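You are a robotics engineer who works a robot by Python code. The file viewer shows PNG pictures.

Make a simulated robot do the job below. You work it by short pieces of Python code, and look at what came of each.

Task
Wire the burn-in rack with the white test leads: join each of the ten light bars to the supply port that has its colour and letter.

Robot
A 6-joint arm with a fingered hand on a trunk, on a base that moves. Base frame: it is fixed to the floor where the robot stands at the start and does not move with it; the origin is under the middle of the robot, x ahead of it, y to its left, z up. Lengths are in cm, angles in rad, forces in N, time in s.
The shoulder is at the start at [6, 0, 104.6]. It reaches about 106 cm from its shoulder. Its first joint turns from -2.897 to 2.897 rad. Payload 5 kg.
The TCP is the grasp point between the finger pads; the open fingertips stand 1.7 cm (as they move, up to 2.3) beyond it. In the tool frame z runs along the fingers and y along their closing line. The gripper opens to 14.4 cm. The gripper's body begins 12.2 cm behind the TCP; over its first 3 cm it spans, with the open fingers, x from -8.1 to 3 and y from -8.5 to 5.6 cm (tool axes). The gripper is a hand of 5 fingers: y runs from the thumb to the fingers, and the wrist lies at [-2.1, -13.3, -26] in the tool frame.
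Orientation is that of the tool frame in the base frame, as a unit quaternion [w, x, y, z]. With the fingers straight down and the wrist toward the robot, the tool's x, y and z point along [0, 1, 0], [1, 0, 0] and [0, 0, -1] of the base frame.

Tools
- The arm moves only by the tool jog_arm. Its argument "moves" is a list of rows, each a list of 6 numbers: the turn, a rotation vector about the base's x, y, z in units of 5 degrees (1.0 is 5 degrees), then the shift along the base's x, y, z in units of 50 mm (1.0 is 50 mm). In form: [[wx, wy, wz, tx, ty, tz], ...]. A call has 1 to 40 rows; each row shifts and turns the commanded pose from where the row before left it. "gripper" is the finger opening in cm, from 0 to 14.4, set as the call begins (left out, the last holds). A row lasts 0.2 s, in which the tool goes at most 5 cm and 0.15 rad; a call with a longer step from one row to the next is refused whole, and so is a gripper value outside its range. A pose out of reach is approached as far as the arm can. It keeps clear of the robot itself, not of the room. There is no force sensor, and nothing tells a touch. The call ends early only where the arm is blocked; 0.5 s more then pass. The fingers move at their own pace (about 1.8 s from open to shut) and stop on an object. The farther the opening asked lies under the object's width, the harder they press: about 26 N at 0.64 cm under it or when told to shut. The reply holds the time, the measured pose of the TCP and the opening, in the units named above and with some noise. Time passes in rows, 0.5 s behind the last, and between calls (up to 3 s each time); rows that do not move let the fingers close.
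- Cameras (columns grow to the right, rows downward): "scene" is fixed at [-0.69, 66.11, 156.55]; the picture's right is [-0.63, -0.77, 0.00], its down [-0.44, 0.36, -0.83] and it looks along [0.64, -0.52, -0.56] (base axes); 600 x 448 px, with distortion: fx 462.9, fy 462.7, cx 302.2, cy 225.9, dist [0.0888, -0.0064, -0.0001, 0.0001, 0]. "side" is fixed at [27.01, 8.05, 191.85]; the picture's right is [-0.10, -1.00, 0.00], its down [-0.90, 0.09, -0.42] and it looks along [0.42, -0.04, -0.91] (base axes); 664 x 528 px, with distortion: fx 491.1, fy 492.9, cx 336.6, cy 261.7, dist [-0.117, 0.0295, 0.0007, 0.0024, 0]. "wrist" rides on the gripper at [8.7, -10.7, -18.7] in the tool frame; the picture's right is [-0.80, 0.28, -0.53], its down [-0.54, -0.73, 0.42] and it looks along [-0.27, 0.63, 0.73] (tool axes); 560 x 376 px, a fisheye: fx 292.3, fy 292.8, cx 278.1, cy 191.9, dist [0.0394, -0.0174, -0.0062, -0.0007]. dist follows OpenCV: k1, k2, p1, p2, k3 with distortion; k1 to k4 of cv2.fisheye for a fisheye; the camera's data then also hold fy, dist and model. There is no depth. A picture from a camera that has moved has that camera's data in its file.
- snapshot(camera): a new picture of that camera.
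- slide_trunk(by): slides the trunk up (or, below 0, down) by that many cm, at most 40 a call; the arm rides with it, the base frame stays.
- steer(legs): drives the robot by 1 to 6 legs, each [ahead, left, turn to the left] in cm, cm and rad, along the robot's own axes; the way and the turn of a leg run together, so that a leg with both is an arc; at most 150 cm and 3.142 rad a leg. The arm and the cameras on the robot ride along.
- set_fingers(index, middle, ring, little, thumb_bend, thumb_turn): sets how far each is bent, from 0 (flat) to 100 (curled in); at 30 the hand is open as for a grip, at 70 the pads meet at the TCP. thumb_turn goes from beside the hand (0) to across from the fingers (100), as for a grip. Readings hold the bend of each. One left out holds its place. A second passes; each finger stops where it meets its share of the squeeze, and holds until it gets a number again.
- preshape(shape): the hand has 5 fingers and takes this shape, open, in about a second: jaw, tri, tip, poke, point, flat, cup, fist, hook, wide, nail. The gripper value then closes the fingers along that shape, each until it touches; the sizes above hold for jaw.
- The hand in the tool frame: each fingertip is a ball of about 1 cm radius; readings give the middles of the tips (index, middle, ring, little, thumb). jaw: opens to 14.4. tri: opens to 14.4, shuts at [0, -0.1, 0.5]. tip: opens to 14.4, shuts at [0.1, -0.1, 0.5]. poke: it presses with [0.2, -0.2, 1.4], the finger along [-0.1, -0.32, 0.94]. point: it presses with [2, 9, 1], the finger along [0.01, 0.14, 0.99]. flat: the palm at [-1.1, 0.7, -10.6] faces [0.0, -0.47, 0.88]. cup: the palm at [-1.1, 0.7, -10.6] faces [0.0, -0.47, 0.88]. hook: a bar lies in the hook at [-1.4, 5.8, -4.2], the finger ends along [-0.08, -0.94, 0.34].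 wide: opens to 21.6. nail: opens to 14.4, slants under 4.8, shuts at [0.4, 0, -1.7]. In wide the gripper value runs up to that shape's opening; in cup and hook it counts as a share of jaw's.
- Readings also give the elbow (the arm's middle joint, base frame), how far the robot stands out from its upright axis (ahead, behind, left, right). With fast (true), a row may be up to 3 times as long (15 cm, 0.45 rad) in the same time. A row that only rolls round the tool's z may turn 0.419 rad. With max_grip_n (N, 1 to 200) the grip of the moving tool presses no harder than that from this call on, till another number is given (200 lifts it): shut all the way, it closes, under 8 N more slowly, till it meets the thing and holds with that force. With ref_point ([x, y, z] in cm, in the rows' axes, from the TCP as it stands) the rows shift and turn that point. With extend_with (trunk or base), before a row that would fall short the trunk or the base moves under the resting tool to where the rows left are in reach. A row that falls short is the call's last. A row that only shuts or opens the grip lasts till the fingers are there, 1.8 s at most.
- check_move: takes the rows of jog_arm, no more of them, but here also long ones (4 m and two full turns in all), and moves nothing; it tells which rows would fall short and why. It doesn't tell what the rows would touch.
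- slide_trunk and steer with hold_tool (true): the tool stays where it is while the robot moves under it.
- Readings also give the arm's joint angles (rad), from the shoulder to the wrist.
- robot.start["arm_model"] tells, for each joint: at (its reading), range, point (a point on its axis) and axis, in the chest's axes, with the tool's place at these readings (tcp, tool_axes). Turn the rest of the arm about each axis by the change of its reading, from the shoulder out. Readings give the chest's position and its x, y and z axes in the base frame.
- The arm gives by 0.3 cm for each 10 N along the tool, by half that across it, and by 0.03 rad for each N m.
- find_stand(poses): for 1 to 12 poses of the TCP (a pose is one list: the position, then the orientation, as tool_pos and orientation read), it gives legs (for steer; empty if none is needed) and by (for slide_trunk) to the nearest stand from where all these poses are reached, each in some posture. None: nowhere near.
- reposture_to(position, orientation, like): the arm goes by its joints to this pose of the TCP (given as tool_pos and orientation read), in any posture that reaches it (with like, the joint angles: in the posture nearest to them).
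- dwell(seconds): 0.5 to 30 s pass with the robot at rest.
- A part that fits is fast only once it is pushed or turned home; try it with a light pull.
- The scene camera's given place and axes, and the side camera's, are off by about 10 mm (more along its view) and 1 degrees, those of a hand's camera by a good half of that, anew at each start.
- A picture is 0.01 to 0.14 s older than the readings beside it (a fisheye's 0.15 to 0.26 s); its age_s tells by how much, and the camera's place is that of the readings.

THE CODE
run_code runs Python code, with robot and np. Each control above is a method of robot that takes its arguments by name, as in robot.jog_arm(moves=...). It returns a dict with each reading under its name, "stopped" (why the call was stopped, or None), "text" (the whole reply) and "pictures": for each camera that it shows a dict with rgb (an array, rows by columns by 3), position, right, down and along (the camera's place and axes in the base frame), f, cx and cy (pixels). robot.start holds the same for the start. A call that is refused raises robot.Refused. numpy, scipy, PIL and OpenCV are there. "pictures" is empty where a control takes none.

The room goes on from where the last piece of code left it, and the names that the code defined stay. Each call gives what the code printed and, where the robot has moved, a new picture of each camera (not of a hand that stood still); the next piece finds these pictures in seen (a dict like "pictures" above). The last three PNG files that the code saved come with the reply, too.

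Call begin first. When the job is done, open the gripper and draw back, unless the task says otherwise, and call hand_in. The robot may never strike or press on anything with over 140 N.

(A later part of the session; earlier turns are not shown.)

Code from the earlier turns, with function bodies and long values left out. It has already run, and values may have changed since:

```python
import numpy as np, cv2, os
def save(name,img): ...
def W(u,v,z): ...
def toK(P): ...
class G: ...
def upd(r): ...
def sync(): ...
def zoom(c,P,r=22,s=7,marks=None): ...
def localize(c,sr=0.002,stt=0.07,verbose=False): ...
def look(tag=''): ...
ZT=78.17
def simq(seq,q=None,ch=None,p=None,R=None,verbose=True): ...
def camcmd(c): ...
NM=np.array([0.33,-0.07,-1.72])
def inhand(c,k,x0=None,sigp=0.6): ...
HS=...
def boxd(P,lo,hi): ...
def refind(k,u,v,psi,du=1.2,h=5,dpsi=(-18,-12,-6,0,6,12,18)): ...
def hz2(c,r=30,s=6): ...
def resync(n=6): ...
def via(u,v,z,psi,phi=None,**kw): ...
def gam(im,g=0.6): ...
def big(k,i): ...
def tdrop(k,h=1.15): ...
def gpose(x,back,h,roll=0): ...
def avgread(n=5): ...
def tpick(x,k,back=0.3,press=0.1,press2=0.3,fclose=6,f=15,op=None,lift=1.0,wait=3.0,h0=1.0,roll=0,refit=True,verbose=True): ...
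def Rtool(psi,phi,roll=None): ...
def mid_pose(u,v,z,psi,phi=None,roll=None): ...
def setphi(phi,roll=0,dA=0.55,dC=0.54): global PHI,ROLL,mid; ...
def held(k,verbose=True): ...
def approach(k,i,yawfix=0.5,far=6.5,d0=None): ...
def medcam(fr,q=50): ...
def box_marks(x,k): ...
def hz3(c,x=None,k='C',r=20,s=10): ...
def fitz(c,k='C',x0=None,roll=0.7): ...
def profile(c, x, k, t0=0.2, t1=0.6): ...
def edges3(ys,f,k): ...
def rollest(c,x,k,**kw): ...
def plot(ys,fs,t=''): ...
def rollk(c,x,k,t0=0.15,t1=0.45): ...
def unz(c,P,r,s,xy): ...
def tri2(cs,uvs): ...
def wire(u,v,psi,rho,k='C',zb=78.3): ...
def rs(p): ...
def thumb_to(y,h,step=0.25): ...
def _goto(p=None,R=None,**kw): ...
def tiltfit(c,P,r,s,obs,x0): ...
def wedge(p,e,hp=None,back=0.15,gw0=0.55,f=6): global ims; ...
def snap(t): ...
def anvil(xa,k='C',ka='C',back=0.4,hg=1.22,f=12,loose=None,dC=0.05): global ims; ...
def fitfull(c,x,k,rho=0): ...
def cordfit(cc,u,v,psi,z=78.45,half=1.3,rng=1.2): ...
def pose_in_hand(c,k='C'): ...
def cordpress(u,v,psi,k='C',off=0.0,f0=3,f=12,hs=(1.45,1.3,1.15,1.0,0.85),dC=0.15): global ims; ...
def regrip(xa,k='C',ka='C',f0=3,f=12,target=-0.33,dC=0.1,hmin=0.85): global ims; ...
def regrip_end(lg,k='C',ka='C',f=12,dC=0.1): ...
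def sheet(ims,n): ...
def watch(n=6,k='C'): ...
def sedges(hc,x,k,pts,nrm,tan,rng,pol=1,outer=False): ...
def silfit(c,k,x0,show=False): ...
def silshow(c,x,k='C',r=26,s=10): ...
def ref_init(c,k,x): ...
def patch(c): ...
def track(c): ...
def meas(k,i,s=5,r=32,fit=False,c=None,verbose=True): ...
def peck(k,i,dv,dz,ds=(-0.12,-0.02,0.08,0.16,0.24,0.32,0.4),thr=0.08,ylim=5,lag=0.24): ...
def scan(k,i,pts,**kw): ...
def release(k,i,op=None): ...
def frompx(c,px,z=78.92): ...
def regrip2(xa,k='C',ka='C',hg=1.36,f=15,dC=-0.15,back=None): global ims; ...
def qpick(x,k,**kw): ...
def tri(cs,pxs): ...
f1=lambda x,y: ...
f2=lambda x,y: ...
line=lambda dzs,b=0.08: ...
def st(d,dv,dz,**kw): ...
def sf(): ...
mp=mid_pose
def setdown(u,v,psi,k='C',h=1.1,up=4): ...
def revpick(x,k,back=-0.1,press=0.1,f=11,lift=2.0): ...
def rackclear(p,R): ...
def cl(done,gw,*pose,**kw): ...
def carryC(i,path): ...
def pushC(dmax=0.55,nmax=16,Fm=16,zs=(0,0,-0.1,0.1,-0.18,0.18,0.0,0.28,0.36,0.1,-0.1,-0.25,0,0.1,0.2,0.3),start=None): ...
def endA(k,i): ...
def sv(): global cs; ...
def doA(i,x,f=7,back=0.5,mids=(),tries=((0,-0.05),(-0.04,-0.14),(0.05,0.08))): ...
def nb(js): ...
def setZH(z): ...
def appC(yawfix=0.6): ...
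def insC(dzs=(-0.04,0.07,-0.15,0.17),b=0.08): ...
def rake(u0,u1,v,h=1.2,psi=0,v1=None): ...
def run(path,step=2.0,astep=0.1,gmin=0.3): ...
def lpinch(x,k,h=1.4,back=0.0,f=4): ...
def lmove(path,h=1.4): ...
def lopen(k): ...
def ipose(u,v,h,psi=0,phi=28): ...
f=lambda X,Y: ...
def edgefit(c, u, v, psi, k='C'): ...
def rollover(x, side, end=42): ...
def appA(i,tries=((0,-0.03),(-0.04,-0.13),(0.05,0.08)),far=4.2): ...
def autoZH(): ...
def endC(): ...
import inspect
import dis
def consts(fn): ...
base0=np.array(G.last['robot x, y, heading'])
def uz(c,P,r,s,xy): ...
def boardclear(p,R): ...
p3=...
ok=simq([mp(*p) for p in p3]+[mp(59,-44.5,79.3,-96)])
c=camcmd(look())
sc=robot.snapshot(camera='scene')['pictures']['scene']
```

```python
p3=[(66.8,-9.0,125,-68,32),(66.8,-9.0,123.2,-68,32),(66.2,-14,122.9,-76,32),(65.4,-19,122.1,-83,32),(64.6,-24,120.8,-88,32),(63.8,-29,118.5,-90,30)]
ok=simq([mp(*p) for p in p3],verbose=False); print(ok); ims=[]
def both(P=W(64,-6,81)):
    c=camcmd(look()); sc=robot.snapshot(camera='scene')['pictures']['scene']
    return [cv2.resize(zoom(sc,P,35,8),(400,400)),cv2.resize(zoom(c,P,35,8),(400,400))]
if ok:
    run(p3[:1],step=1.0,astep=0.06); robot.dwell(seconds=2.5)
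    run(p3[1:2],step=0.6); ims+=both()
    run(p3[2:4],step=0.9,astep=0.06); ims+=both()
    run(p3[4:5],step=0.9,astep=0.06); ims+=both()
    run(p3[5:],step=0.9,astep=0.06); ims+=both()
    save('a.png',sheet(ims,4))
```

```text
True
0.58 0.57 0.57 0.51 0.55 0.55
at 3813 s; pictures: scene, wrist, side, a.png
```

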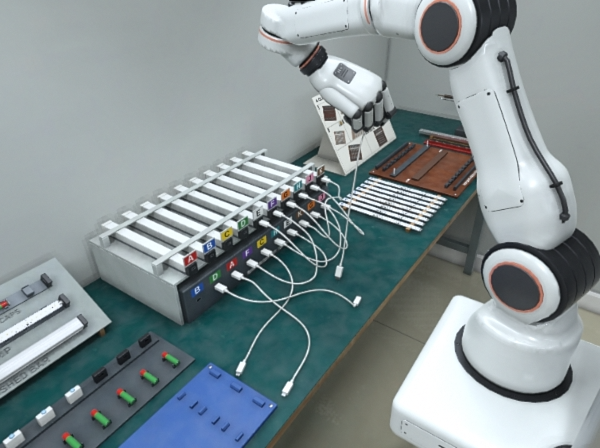

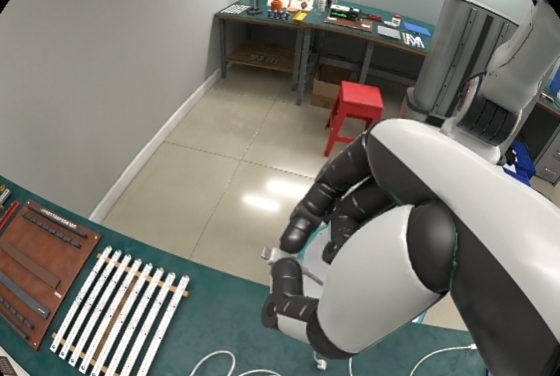

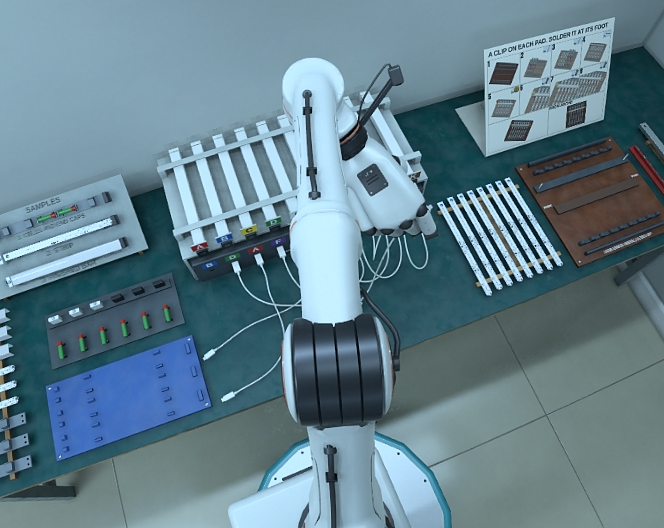

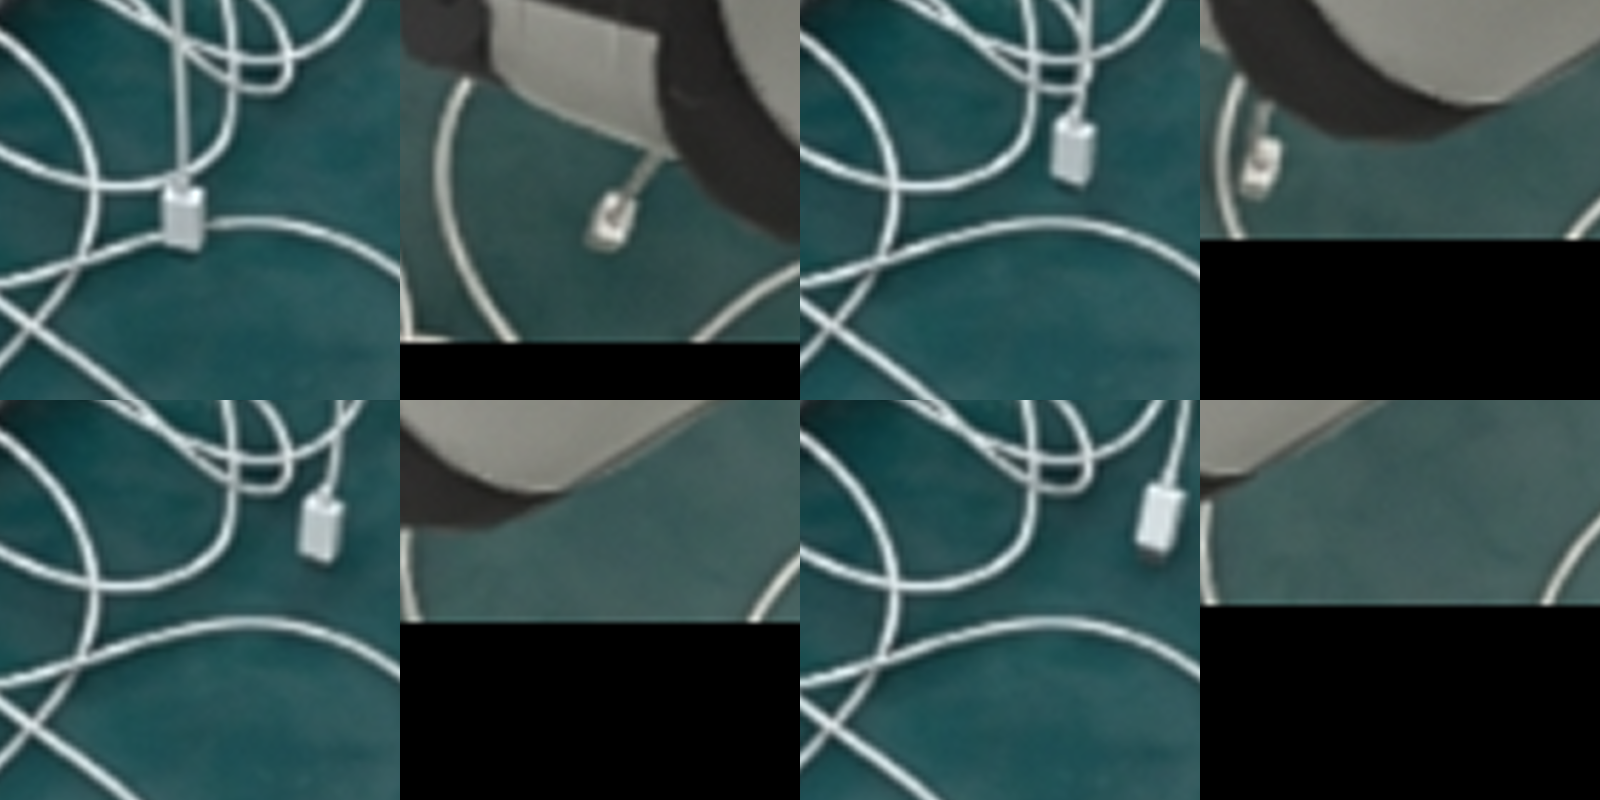

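```python
p3=[(64.8,-22,123.5,-84,32),(66.8,-8.5,124.3,-68,32),(66.8,-8.5,121.3,-68,32),(66.2,-14,120.7,-76,32),(65.4,-19,119.7,-83,32),(64.6,-24,118.0,-88,32),(63.8,-29,115.0,-90,30)]
ok=simq([mp(*p) for p in p3],verbose=False); print(ok); ims=[]
if ok:
    run(p3[:2],step=1.0,astep=0.06); robot.dwell(seconds=3)
    run(p3[2:3],step=0.6); ims+=both()
    run(p3[3:5],step=0.9,astep=0.06); ims+=both()
    run(p3[5:6],step=0.9,astep=0.06); ims+=both()
    run(p3[6:],step=0.9,astep=0.06); ims+=both()
    save('a.png',sheet(ims,4))
```

```text
True
0.65 0.59 0.59 0.59 0.53 0.53 0.53
at 3832 s; pictures: scene, wrist, side, a.png
```

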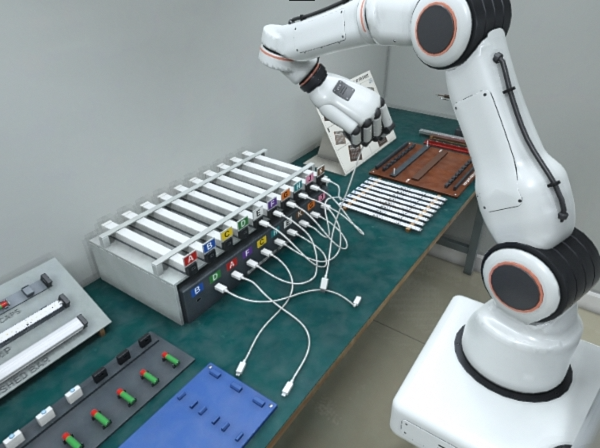

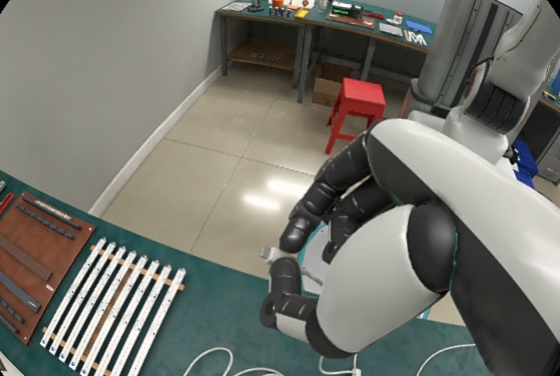

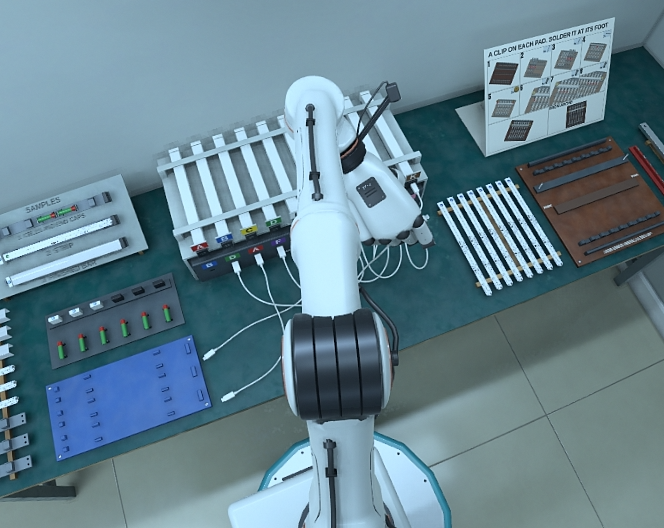

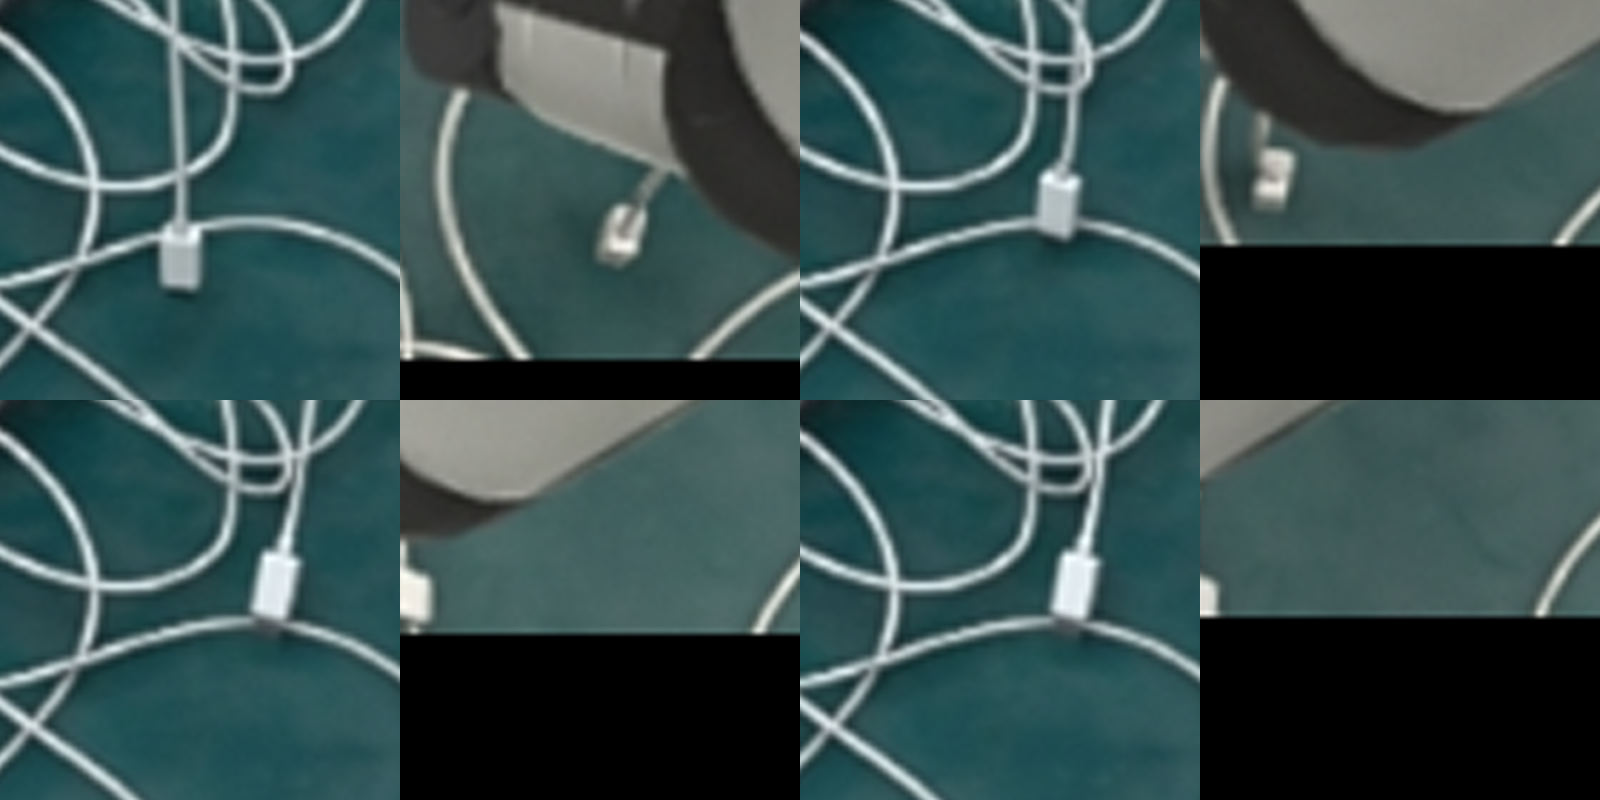

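```python
p3=[(64,-34,109,-92,28),(63.5,-38,101,-95,28),(58,-41,93,-98,28)]
p4=[(54.5,-43.5,87,-90,28),(57.5,-43.5,83,-60,28),(61.5,-42.5,81.5,-35,28)]
ok=simq([mp(*p) for p in p3+p4]); print(ok); ims=[]
if ok:
    run(p3[:2],step=0.9,astep=0.06); ims+=both(W(64,-12,79))
    run(p3[2:],step=0.9,astep=0.06); ims+=both(W(64,-12,79))
    save('a.png',sheet(ims,4))
```

```text
[ 63.912 -34.513 107.326] [ 0.399  0.585  0.     1.384 -1.314  2.109  2.331] E 0.00 marg 0.66 q6min 2.11 wrist [ 77.695 -20.926 129.297]
[ 63.385 -38.508  99.326] [ 0.467  0.73   0.     1.354 -1.233  1.956  2.467] E 0.00 marg 0.53 q6min 1.96 wrist [ 77.86  -25.66  121.297]
[ 57.859 -41.501  91.326] [ 0.556  0.781  0.     1.488 -1.147  1.723  2.659] E 0.00 marg 0.34 q6min 1.72 wrist [ 72.986 -29.429 113.297]
[ 54.43  -44.016  85.326] [ 0.61   0.798  0.     1.645 -1.171  1.436  2.779] E 0.00 marg 0.22 q6min 1.44 wrist [ 67.73  -29.956 107.297]
[ 57.697 -43.982  81.326] [ 0.592  0.753  0.     1.888 -1.452  1.016  2.919] E 0.00 marg 0.08 q6min 1.02 wrist [ 62.185 -25.155 103.297]
[ 61.883 -42.853  79.826] [ 0.618  0.728  0.     2.016 -1.871  0.765  3.094] E 0.00 marg -0.09 q6min 0.77 wrist [ 57.994 -23.894 101.797]
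False
at 3832 s; pictures: none, as the robot has not moved
```

```python
ims=[]
run(p3[:2],step=0.9,astep=0.06); ims+=both(W(64,-12,79))
r=upd(robot.slide_trunk(by=-15,hold_tool=True)); print(r['stopped'],r['grip_width'],r['trunk travel left (down, up)']); sync(); print(toK(G.p+G.R@NM))
print(simq([mp(*p) for p in p3[2:]+p4]))
save('a.png',sheet(ims,4))
```

```text
0.46 0.47 None 0.57 [-40.3, 18.7]
[ 63.466 -38.069 101.143]
[ 57.859 -41.501  91.326] [ 0.557  0.582  0.     1.42  -1.293  2.028  2.355] E 0.00 marg 0.61 q6min 2.03 wrist [ 72.986 -29.429 113.297]
[ 54.43  -44.016  85.326] [ 0.611  0.543  0.     1.641 -1.223  1.684  2.501] E 0.00 marg 0.50 q6min 1.68 wrist [ 67.73  -29.956 107.297]
[ 57.697 -43.982  81.326] [ 0.593  0.44   0.     1.925 -1.319  1.172  2.564] E 0.00 marg 0.44 q6min 1.17 wrist [ 62.185 -25.155 103.297]
[ 61.883 -42.853  79.826] [ 0.619  0.379  0.     2.07  -1.506  0.795  2.61 ] E 0.00 marg 0.39 q6min 0.79 wrist [ 57.994 -23.894 101.797]
True
at 3840 s; pictures: scene, wrist, side, a.png
```

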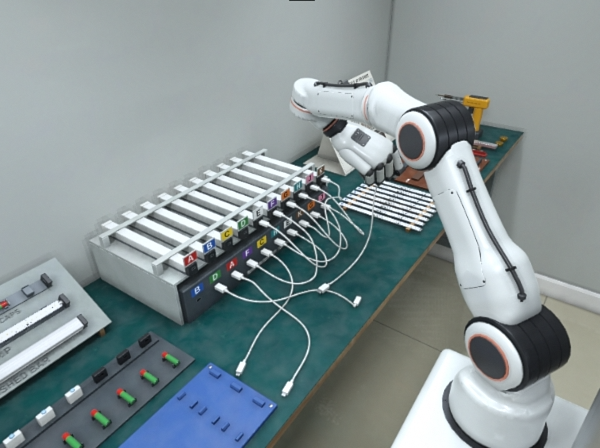

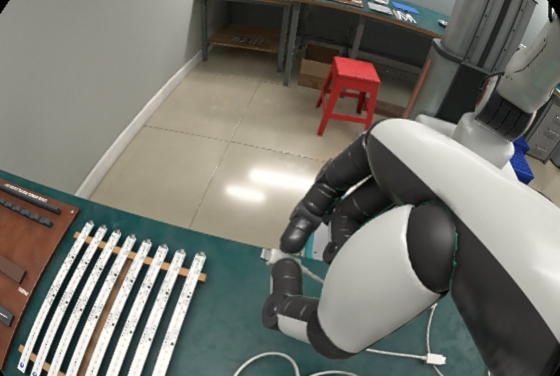

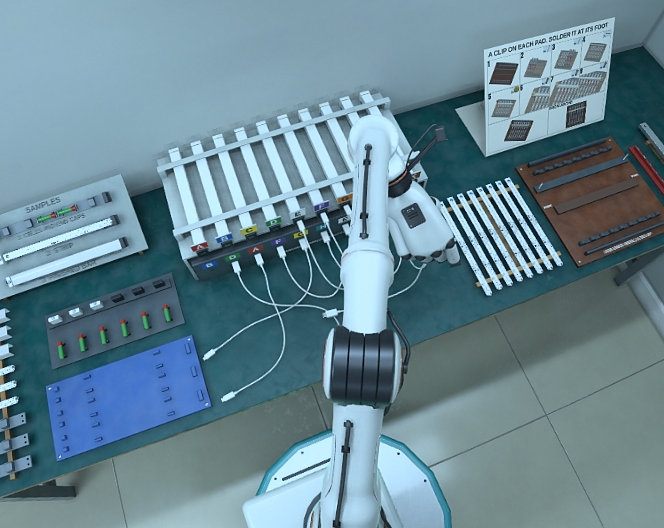

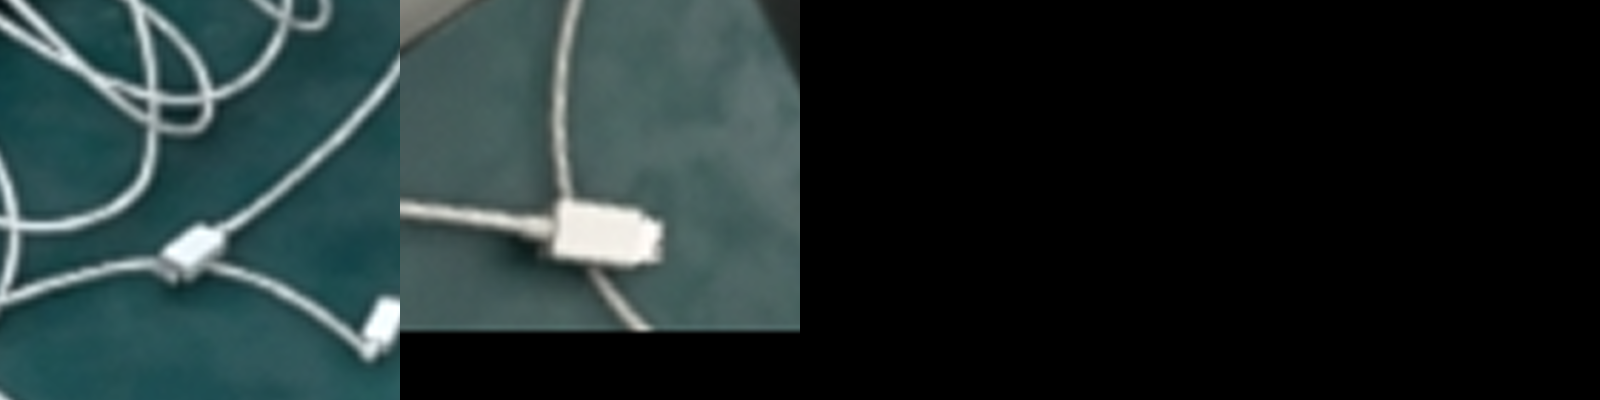

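```python
p4=[(58,-41,93,-98,28),(54.8,-43.3,87,-90,28),(57.5,-43.5,83,-65,28),(60.5,-43,81.3,-45,28)]
ok=run(p4,step=0.9,astep=0.06)
p,R=mp(60.5,-43,ZT+1.1,-45); P=toK(p+HS[:,:3]@R.T); r=HS[:,3]
print('strips',(boxd(P,np.array([54,-80,70]),np.array([90,-48.2,ZT+1.8]))-r).min().round(2))
c=camcmd(look()); save('a.png',hz3(c))
```

```text
0.57 0.58 0.57 0.56 strips 0.96
at 3848 s; pictures: scene, wrist, side, a.png
```

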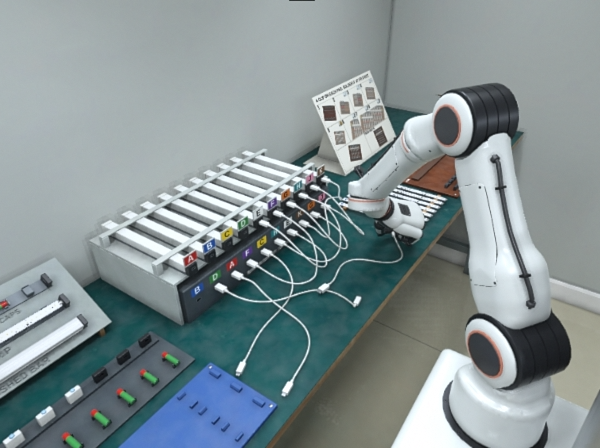

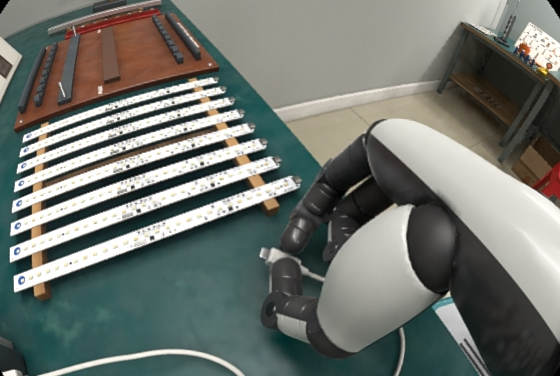

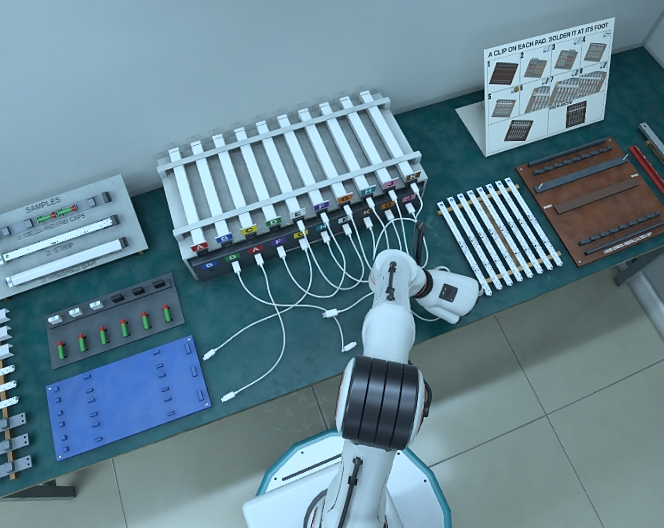

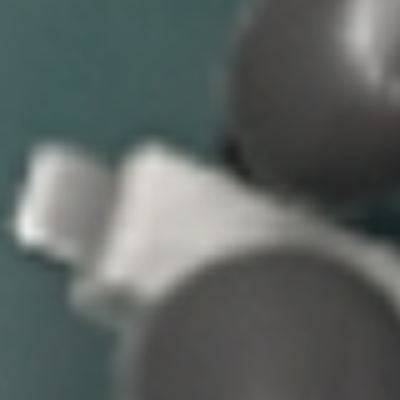

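```python
setdown(60.3,-42.6,-47,k='C',h=1.3,up=6)
via(62,-32,96,-20); via(66,-12,101,10,grip=2.6,force=20)
b=np.array(G.last['robot x, y, heading']); d=base0[:2]-b[:2]; ca,sa=np.cos(b[2]),np.sin(b[2])
r=upd(robot.steer(legs=[[float(d@[ca,sa]),float(d@[-sa,ca]),0]],hold_tool=True)); print(r['stopped'],r['robot x, y, heading'])
r=upd(robot.slide_trunk(by=float(26.5+r['trunk travel left (down, up)'][0]),hold_tool=True)); print(r['stopped'],r['trunk travel left (down, up)']); sync(); resync()
via(68,0,101,10); robot.dwell(seconds=0.5); c=localize(look(),verbose=True)
save('a.png',sv())
```

```text
None [9.1, -1.58, 0.285]
None [-26.5, 32.5]
resync [0.02 0.05 0.08] [-0.  0. -0.] sd [0.    0.    0.005]
loc n 134 mad 0.19 tcp [68.502  0.09  99.345] -read [-0.104  0.045 -0.115] -cmd [-0.036  0.064 -0.008]
at 3874 s; pictures: scene, wrist, side, a.png
```

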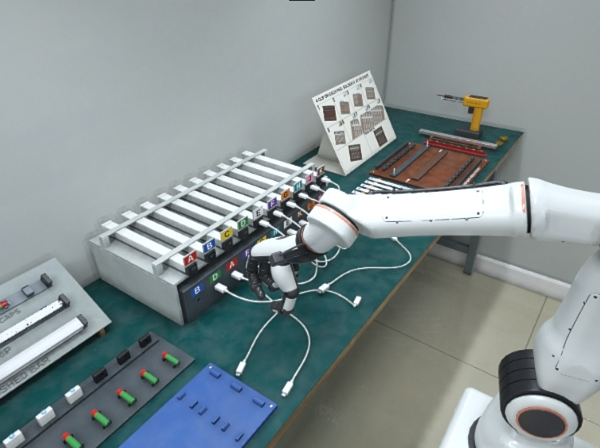

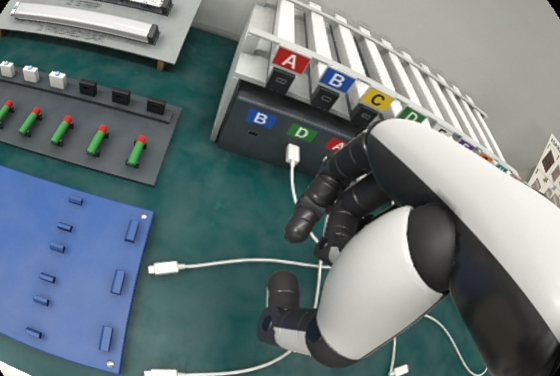

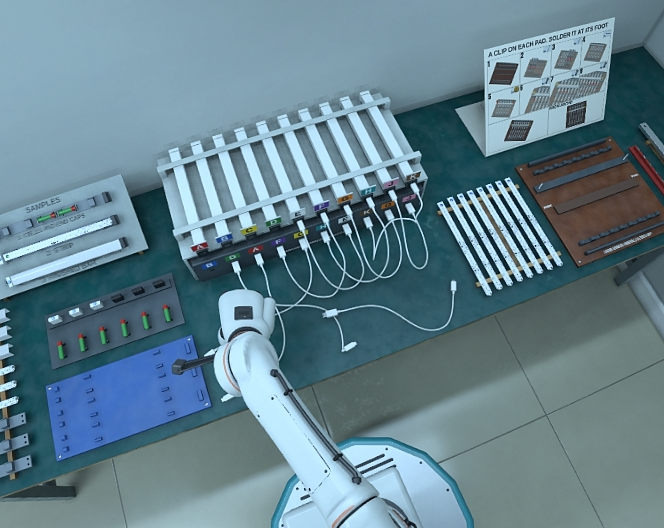

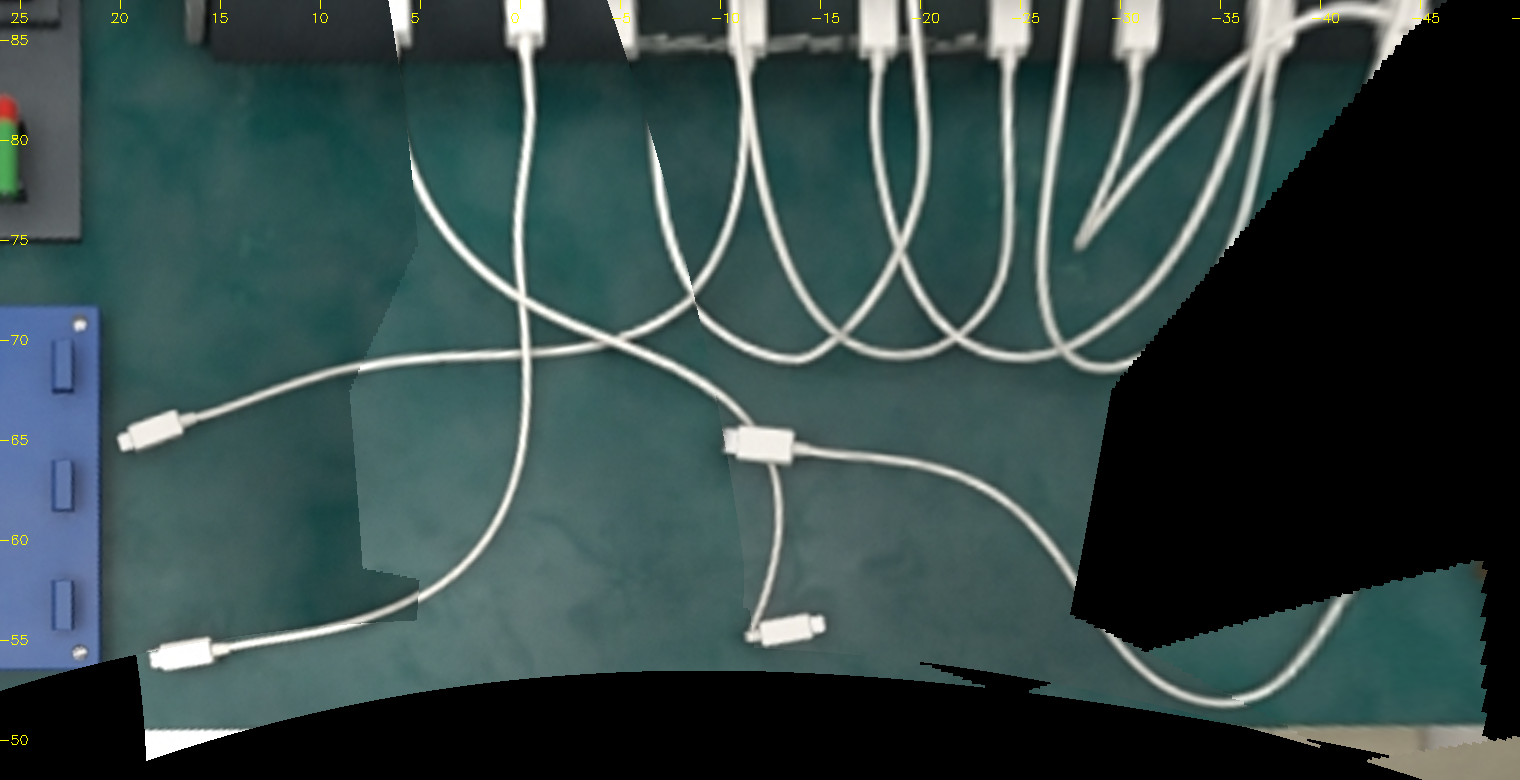

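```python
via(62,-8,92,0); via(58,-12,88,-50)
x,im=refind('C',55.5,-13.3,-82); ims=[im]
path=[(55.2,-16.5,-88),(54.8,-19.5,-100),(54.3,-21.2,-112)]
ok=simq([mp(u,v,ZT+1.4,ps) for u,v,ps in path]); print(ok)
if ok:
    lpinch(x,'C',h=1.4,back=-0.3); 
    for p in path: lmove([p]); ims.append(cv2.resize(hz2(look()),(420,420)))
save('a.png',sheet(ims,4))
```

```text
plug C [ 55.51 -13.36  78.62 -79.89  -0.02   0.33] 41 0.24
[ 55.148 -17.018  77.896] [ 0.001  0.356  0.     1.751 -1.134  2.139  2.64 ] E 0.00 marg 0.36 q6min 2.14 wrist [67.949 -2.502 99.867]
[ 54.641 -19.996  77.896] [ 0.109  0.418  0.     1.661 -1.127  2.231  2.657] E 0.00 marg 0.35 q6min 2.17 wrist [70.181 -8.459 99.867]
[ 54.042 -21.652  77.896] [ 0.196  0.473  0.     1.579 -1.109  2.328  2.691] E 0.00 marg 0.31 q6min 2.26 wrist [ 71.64  -13.598  99.867]
True
pinch 0.57
0.57 0.6 0.6
at 3890 s; pictures: scene, wrist, side, a.png
```

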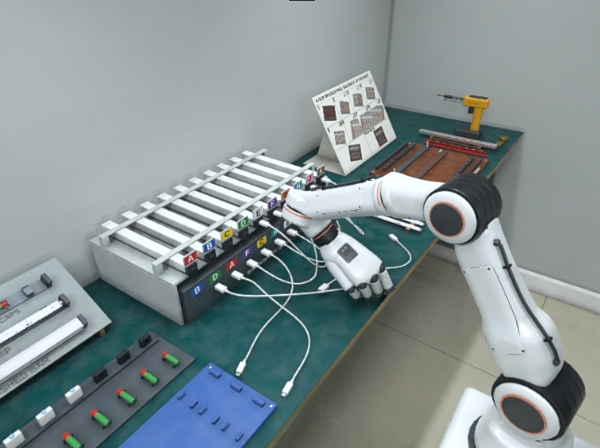

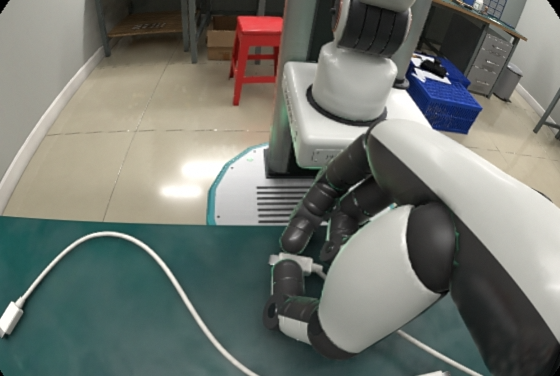

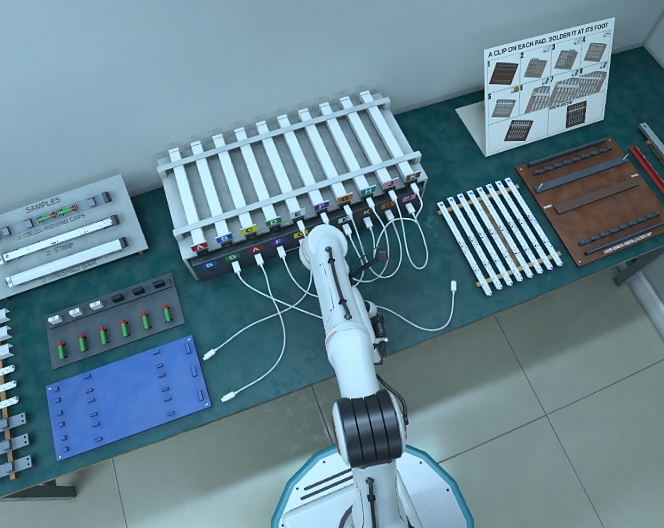

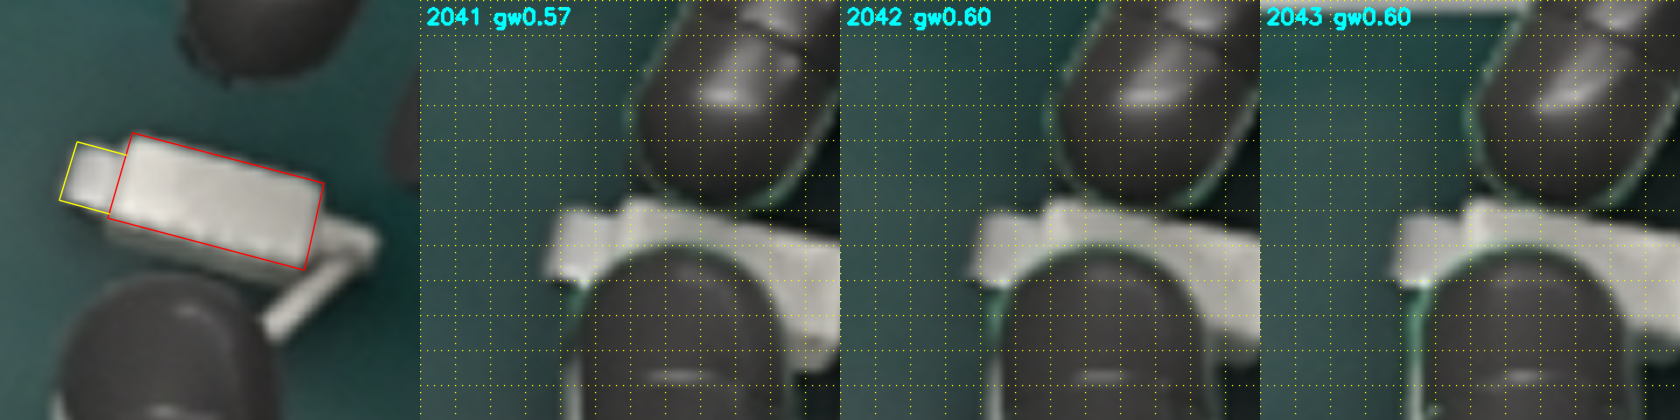

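```python
lmove([(54.0,-21.8,-116)]); ims=[cv2.resize(hz2(look()),(420,420))]
lmove([(54.4,-21.3,-114)]); lopen('C')
x,im=refind('C',54.5,-21,-118); ims.append(im); ims.append(cv2.resize(zoom(G.fc,W(57,-18,78.5),70,3),(420,420)))
save('a.png',sheet(ims,4))
```

```text
0.6 0.55 plug C [  55.5   -21.18   78.62 -126.76    0.     -0.  ] 32 0.14
at 3896 s; pictures: scene, wrist, side, a.png
```

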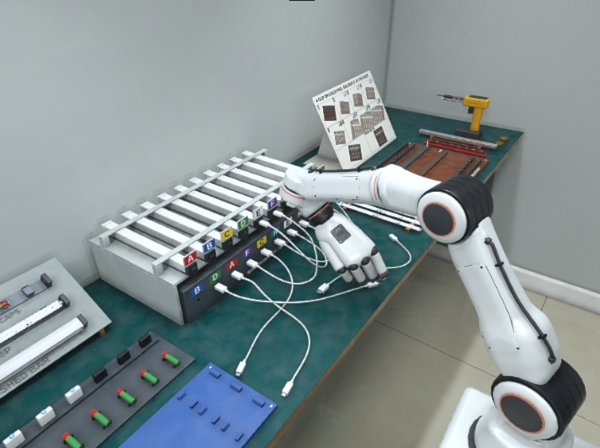

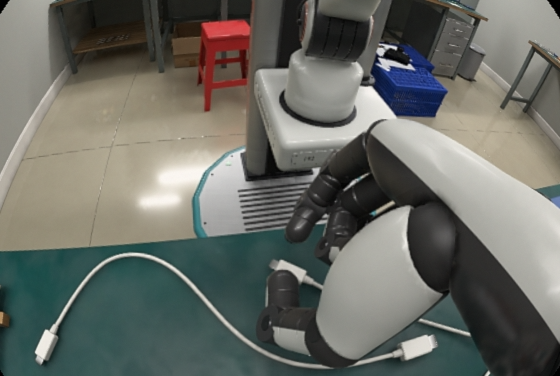

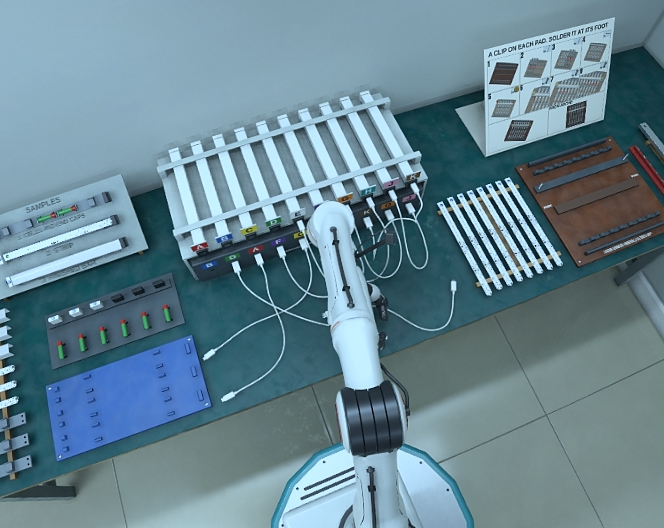

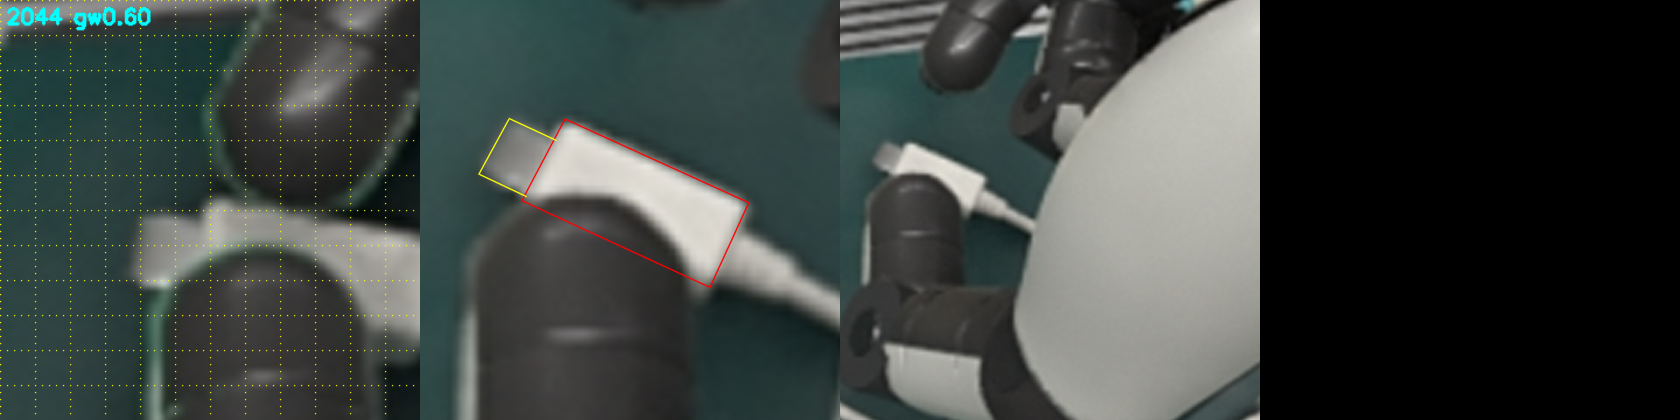

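```python
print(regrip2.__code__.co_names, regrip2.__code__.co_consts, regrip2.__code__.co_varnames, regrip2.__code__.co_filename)
import io,contextlib
s=io.StringIO()
with contextlib.redirect_stdout(s): dis.dis(regrip2)
out=[];cur=[]
for ins in dis.get_instructions(regrip2):
    if ins.starts_line and cur: out.append(' '.join(cur)); cur=[]
    n=ins.opname
    if n.startswith('LOAD'): cur.append(str(ins.argrepr).replace(' + NULL','').replace('NULL|self + ','').replace(' + NULL|self',''))
    elif n.startswith('STORE'): cur.append('->'+str(ins.argrepr))
    elif n=='BINARY_OP': cur.append(ins.argrepr)
    elif n.startswith('CALL'): cur.append('CALL%d'%ins.arg)
    elif n in('BINARY_SUBSCR','BINARY_SLICE'): cur.append('[]')
    elif n=='COMPARE_OP': cur.append(ins.argrepr)
    elif n.startswith(('POP_JUMP','FOR_ITER','JUMP','UNARY','RETURN')): cur.append(n)
out.append(' '.join(cur)); print('\n'.join(out))
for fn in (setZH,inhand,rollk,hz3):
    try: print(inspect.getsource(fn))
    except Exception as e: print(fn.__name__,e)
```

```text
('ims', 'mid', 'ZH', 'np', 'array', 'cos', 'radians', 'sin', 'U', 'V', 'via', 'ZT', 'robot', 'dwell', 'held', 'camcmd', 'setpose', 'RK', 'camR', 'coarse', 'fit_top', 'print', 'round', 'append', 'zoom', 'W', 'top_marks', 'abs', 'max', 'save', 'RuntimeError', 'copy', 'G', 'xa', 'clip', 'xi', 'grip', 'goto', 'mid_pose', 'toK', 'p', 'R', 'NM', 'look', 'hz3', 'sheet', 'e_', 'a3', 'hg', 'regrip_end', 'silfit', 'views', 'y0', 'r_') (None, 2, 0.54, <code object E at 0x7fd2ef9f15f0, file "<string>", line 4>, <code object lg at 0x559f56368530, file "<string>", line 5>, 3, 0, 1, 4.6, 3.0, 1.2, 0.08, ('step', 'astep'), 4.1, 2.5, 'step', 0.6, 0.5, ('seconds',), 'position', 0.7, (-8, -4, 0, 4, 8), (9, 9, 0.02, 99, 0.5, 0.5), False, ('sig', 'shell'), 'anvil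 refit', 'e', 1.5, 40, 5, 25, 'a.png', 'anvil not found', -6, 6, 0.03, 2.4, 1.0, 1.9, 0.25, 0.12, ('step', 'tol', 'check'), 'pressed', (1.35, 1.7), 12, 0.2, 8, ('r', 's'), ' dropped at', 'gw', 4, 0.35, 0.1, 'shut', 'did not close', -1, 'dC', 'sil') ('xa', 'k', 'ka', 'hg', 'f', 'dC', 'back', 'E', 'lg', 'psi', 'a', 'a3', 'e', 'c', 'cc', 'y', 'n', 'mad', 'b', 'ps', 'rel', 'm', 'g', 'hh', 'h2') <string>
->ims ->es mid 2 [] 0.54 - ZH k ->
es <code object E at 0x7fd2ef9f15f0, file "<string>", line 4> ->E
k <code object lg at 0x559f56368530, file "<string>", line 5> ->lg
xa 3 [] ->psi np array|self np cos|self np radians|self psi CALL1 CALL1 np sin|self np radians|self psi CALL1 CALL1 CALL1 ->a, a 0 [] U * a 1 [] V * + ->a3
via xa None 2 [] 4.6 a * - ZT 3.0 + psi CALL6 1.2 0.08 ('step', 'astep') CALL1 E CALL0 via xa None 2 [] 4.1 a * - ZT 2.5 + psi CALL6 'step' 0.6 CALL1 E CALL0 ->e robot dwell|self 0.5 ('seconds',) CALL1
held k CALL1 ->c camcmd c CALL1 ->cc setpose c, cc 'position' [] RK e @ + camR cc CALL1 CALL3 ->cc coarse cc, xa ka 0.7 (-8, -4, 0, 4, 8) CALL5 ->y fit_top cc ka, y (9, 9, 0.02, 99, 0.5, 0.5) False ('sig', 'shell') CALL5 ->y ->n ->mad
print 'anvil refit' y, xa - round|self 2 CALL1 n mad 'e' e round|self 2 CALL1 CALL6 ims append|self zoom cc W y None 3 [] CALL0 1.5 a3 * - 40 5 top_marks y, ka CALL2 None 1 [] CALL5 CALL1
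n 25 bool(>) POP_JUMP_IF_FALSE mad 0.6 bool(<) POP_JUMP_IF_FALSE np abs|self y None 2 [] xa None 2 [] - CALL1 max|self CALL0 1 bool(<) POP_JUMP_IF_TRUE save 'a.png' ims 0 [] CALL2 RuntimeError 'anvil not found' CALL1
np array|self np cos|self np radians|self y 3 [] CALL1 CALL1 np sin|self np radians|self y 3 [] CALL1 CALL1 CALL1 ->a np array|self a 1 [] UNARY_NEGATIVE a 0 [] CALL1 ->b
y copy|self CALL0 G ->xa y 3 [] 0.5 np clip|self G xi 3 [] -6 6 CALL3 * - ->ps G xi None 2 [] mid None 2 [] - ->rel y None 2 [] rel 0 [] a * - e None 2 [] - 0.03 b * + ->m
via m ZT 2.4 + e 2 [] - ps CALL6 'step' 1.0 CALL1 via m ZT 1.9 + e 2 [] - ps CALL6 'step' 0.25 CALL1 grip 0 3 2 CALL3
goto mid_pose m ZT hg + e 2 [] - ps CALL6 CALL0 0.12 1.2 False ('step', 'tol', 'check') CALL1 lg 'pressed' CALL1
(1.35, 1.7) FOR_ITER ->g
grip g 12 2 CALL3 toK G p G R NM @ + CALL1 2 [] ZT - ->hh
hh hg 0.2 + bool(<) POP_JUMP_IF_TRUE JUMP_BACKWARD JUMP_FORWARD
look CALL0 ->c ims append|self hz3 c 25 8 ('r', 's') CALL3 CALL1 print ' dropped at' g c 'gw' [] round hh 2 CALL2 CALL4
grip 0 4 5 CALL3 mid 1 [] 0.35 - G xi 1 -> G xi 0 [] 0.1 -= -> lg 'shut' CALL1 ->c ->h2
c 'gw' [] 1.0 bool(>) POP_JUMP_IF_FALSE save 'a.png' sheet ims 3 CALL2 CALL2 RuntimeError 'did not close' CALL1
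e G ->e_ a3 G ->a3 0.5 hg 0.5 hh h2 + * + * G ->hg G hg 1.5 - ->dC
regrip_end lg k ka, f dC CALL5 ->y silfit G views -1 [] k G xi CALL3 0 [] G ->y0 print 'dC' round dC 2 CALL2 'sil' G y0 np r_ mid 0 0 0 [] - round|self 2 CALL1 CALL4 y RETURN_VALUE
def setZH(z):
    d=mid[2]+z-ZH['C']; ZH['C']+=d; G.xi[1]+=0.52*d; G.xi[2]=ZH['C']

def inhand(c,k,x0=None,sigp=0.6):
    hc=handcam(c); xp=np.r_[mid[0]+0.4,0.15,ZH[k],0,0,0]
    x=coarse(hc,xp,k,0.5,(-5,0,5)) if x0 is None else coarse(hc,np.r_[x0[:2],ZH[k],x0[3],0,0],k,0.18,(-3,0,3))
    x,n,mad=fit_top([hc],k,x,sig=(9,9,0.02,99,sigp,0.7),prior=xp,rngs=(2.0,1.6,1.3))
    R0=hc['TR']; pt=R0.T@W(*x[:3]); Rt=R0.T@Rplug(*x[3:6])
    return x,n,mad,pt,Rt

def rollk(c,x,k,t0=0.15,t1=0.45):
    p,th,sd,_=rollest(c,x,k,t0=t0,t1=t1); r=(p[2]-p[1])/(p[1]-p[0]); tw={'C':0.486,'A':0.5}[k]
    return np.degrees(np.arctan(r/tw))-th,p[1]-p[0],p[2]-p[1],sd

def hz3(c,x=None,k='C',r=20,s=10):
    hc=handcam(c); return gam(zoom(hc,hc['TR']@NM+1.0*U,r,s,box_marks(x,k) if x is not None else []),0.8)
at 3896 s; pictures: none, as the robot has not moved
```

```python
def undis(code):
    out=[];cur=[]
    for ins in dis.get_instructions(code):
        if ins.starts_line and cur: out.append(' '.join(cur)); cur=[]
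        n=ins.opname
        if n.startswith('LOAD'): cur.append(str(ins.argrepr).replace(' + NULL|self','').replace(' + NULL','').replace('NULL|self + ',''))
        elif n.startswith('STORE'): cur.append('->'+str(ins.argrepr))
        elif n=='BINARY_OP': cur.append(ins.argrepr)
        elif n.startswith('CALL'): cur.append('CALL%d'%ins.arg)
        elif n in('BINARY_SUBSCR','BINARY_SLICE'): cur.append('[]')
        elif n=='COMPARE_OP': cur.append(ins.argrepr)
        elif n.startswith(('POP_JUMP','FOR_ITER','JUMP','UNARY','RETURN')): cur.append(n)
    out.append(' '.join(cur)); print('\n'.join(out))
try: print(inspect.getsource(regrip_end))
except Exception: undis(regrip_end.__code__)
for k in regrip2.__code__.co_consts:
    if hasattr(k,'co_name'): undis(k)
xD=x.copy()
via(57,-18,90,-80); via(62,0,92,-20); rv=[]
for p in ((64,17,86,0),(62.7,27,85,0),(64,24,84,35),(62,26,85,-35)):
    via(*p); robot.dwell(seconds=0.6); e=toK(G.p-G.cp); rv.append(camcmd(look())); print(e.round(2))
Pr=W(65.7,22.8,79.2)
save('a.png',sheet([zoom(c,Pr,70,5) for c in rv],2))
```

```text
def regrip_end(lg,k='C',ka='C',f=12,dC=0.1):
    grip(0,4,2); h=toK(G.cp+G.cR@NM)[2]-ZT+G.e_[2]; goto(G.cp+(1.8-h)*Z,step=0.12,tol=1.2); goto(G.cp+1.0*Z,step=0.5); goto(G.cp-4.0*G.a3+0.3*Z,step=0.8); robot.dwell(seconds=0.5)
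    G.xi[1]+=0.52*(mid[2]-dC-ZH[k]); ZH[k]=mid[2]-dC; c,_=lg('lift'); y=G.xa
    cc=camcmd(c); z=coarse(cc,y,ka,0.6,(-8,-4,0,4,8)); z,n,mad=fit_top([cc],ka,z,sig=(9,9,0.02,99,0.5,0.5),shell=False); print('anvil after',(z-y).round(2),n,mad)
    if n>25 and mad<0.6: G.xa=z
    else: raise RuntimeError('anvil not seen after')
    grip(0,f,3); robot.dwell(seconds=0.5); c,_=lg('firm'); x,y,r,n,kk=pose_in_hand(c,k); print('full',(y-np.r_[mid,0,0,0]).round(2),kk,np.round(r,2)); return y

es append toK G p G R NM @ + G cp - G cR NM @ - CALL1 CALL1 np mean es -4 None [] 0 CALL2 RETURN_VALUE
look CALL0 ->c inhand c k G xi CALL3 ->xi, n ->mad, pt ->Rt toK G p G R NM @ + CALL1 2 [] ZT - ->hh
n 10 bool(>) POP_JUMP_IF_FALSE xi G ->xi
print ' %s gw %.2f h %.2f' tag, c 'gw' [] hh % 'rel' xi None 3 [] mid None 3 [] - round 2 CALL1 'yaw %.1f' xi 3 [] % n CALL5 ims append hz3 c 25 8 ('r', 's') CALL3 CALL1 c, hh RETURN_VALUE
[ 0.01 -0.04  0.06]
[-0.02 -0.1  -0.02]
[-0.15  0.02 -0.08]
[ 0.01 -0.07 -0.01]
at 3911 s; pictures: scene, wrist, side, a.png
```

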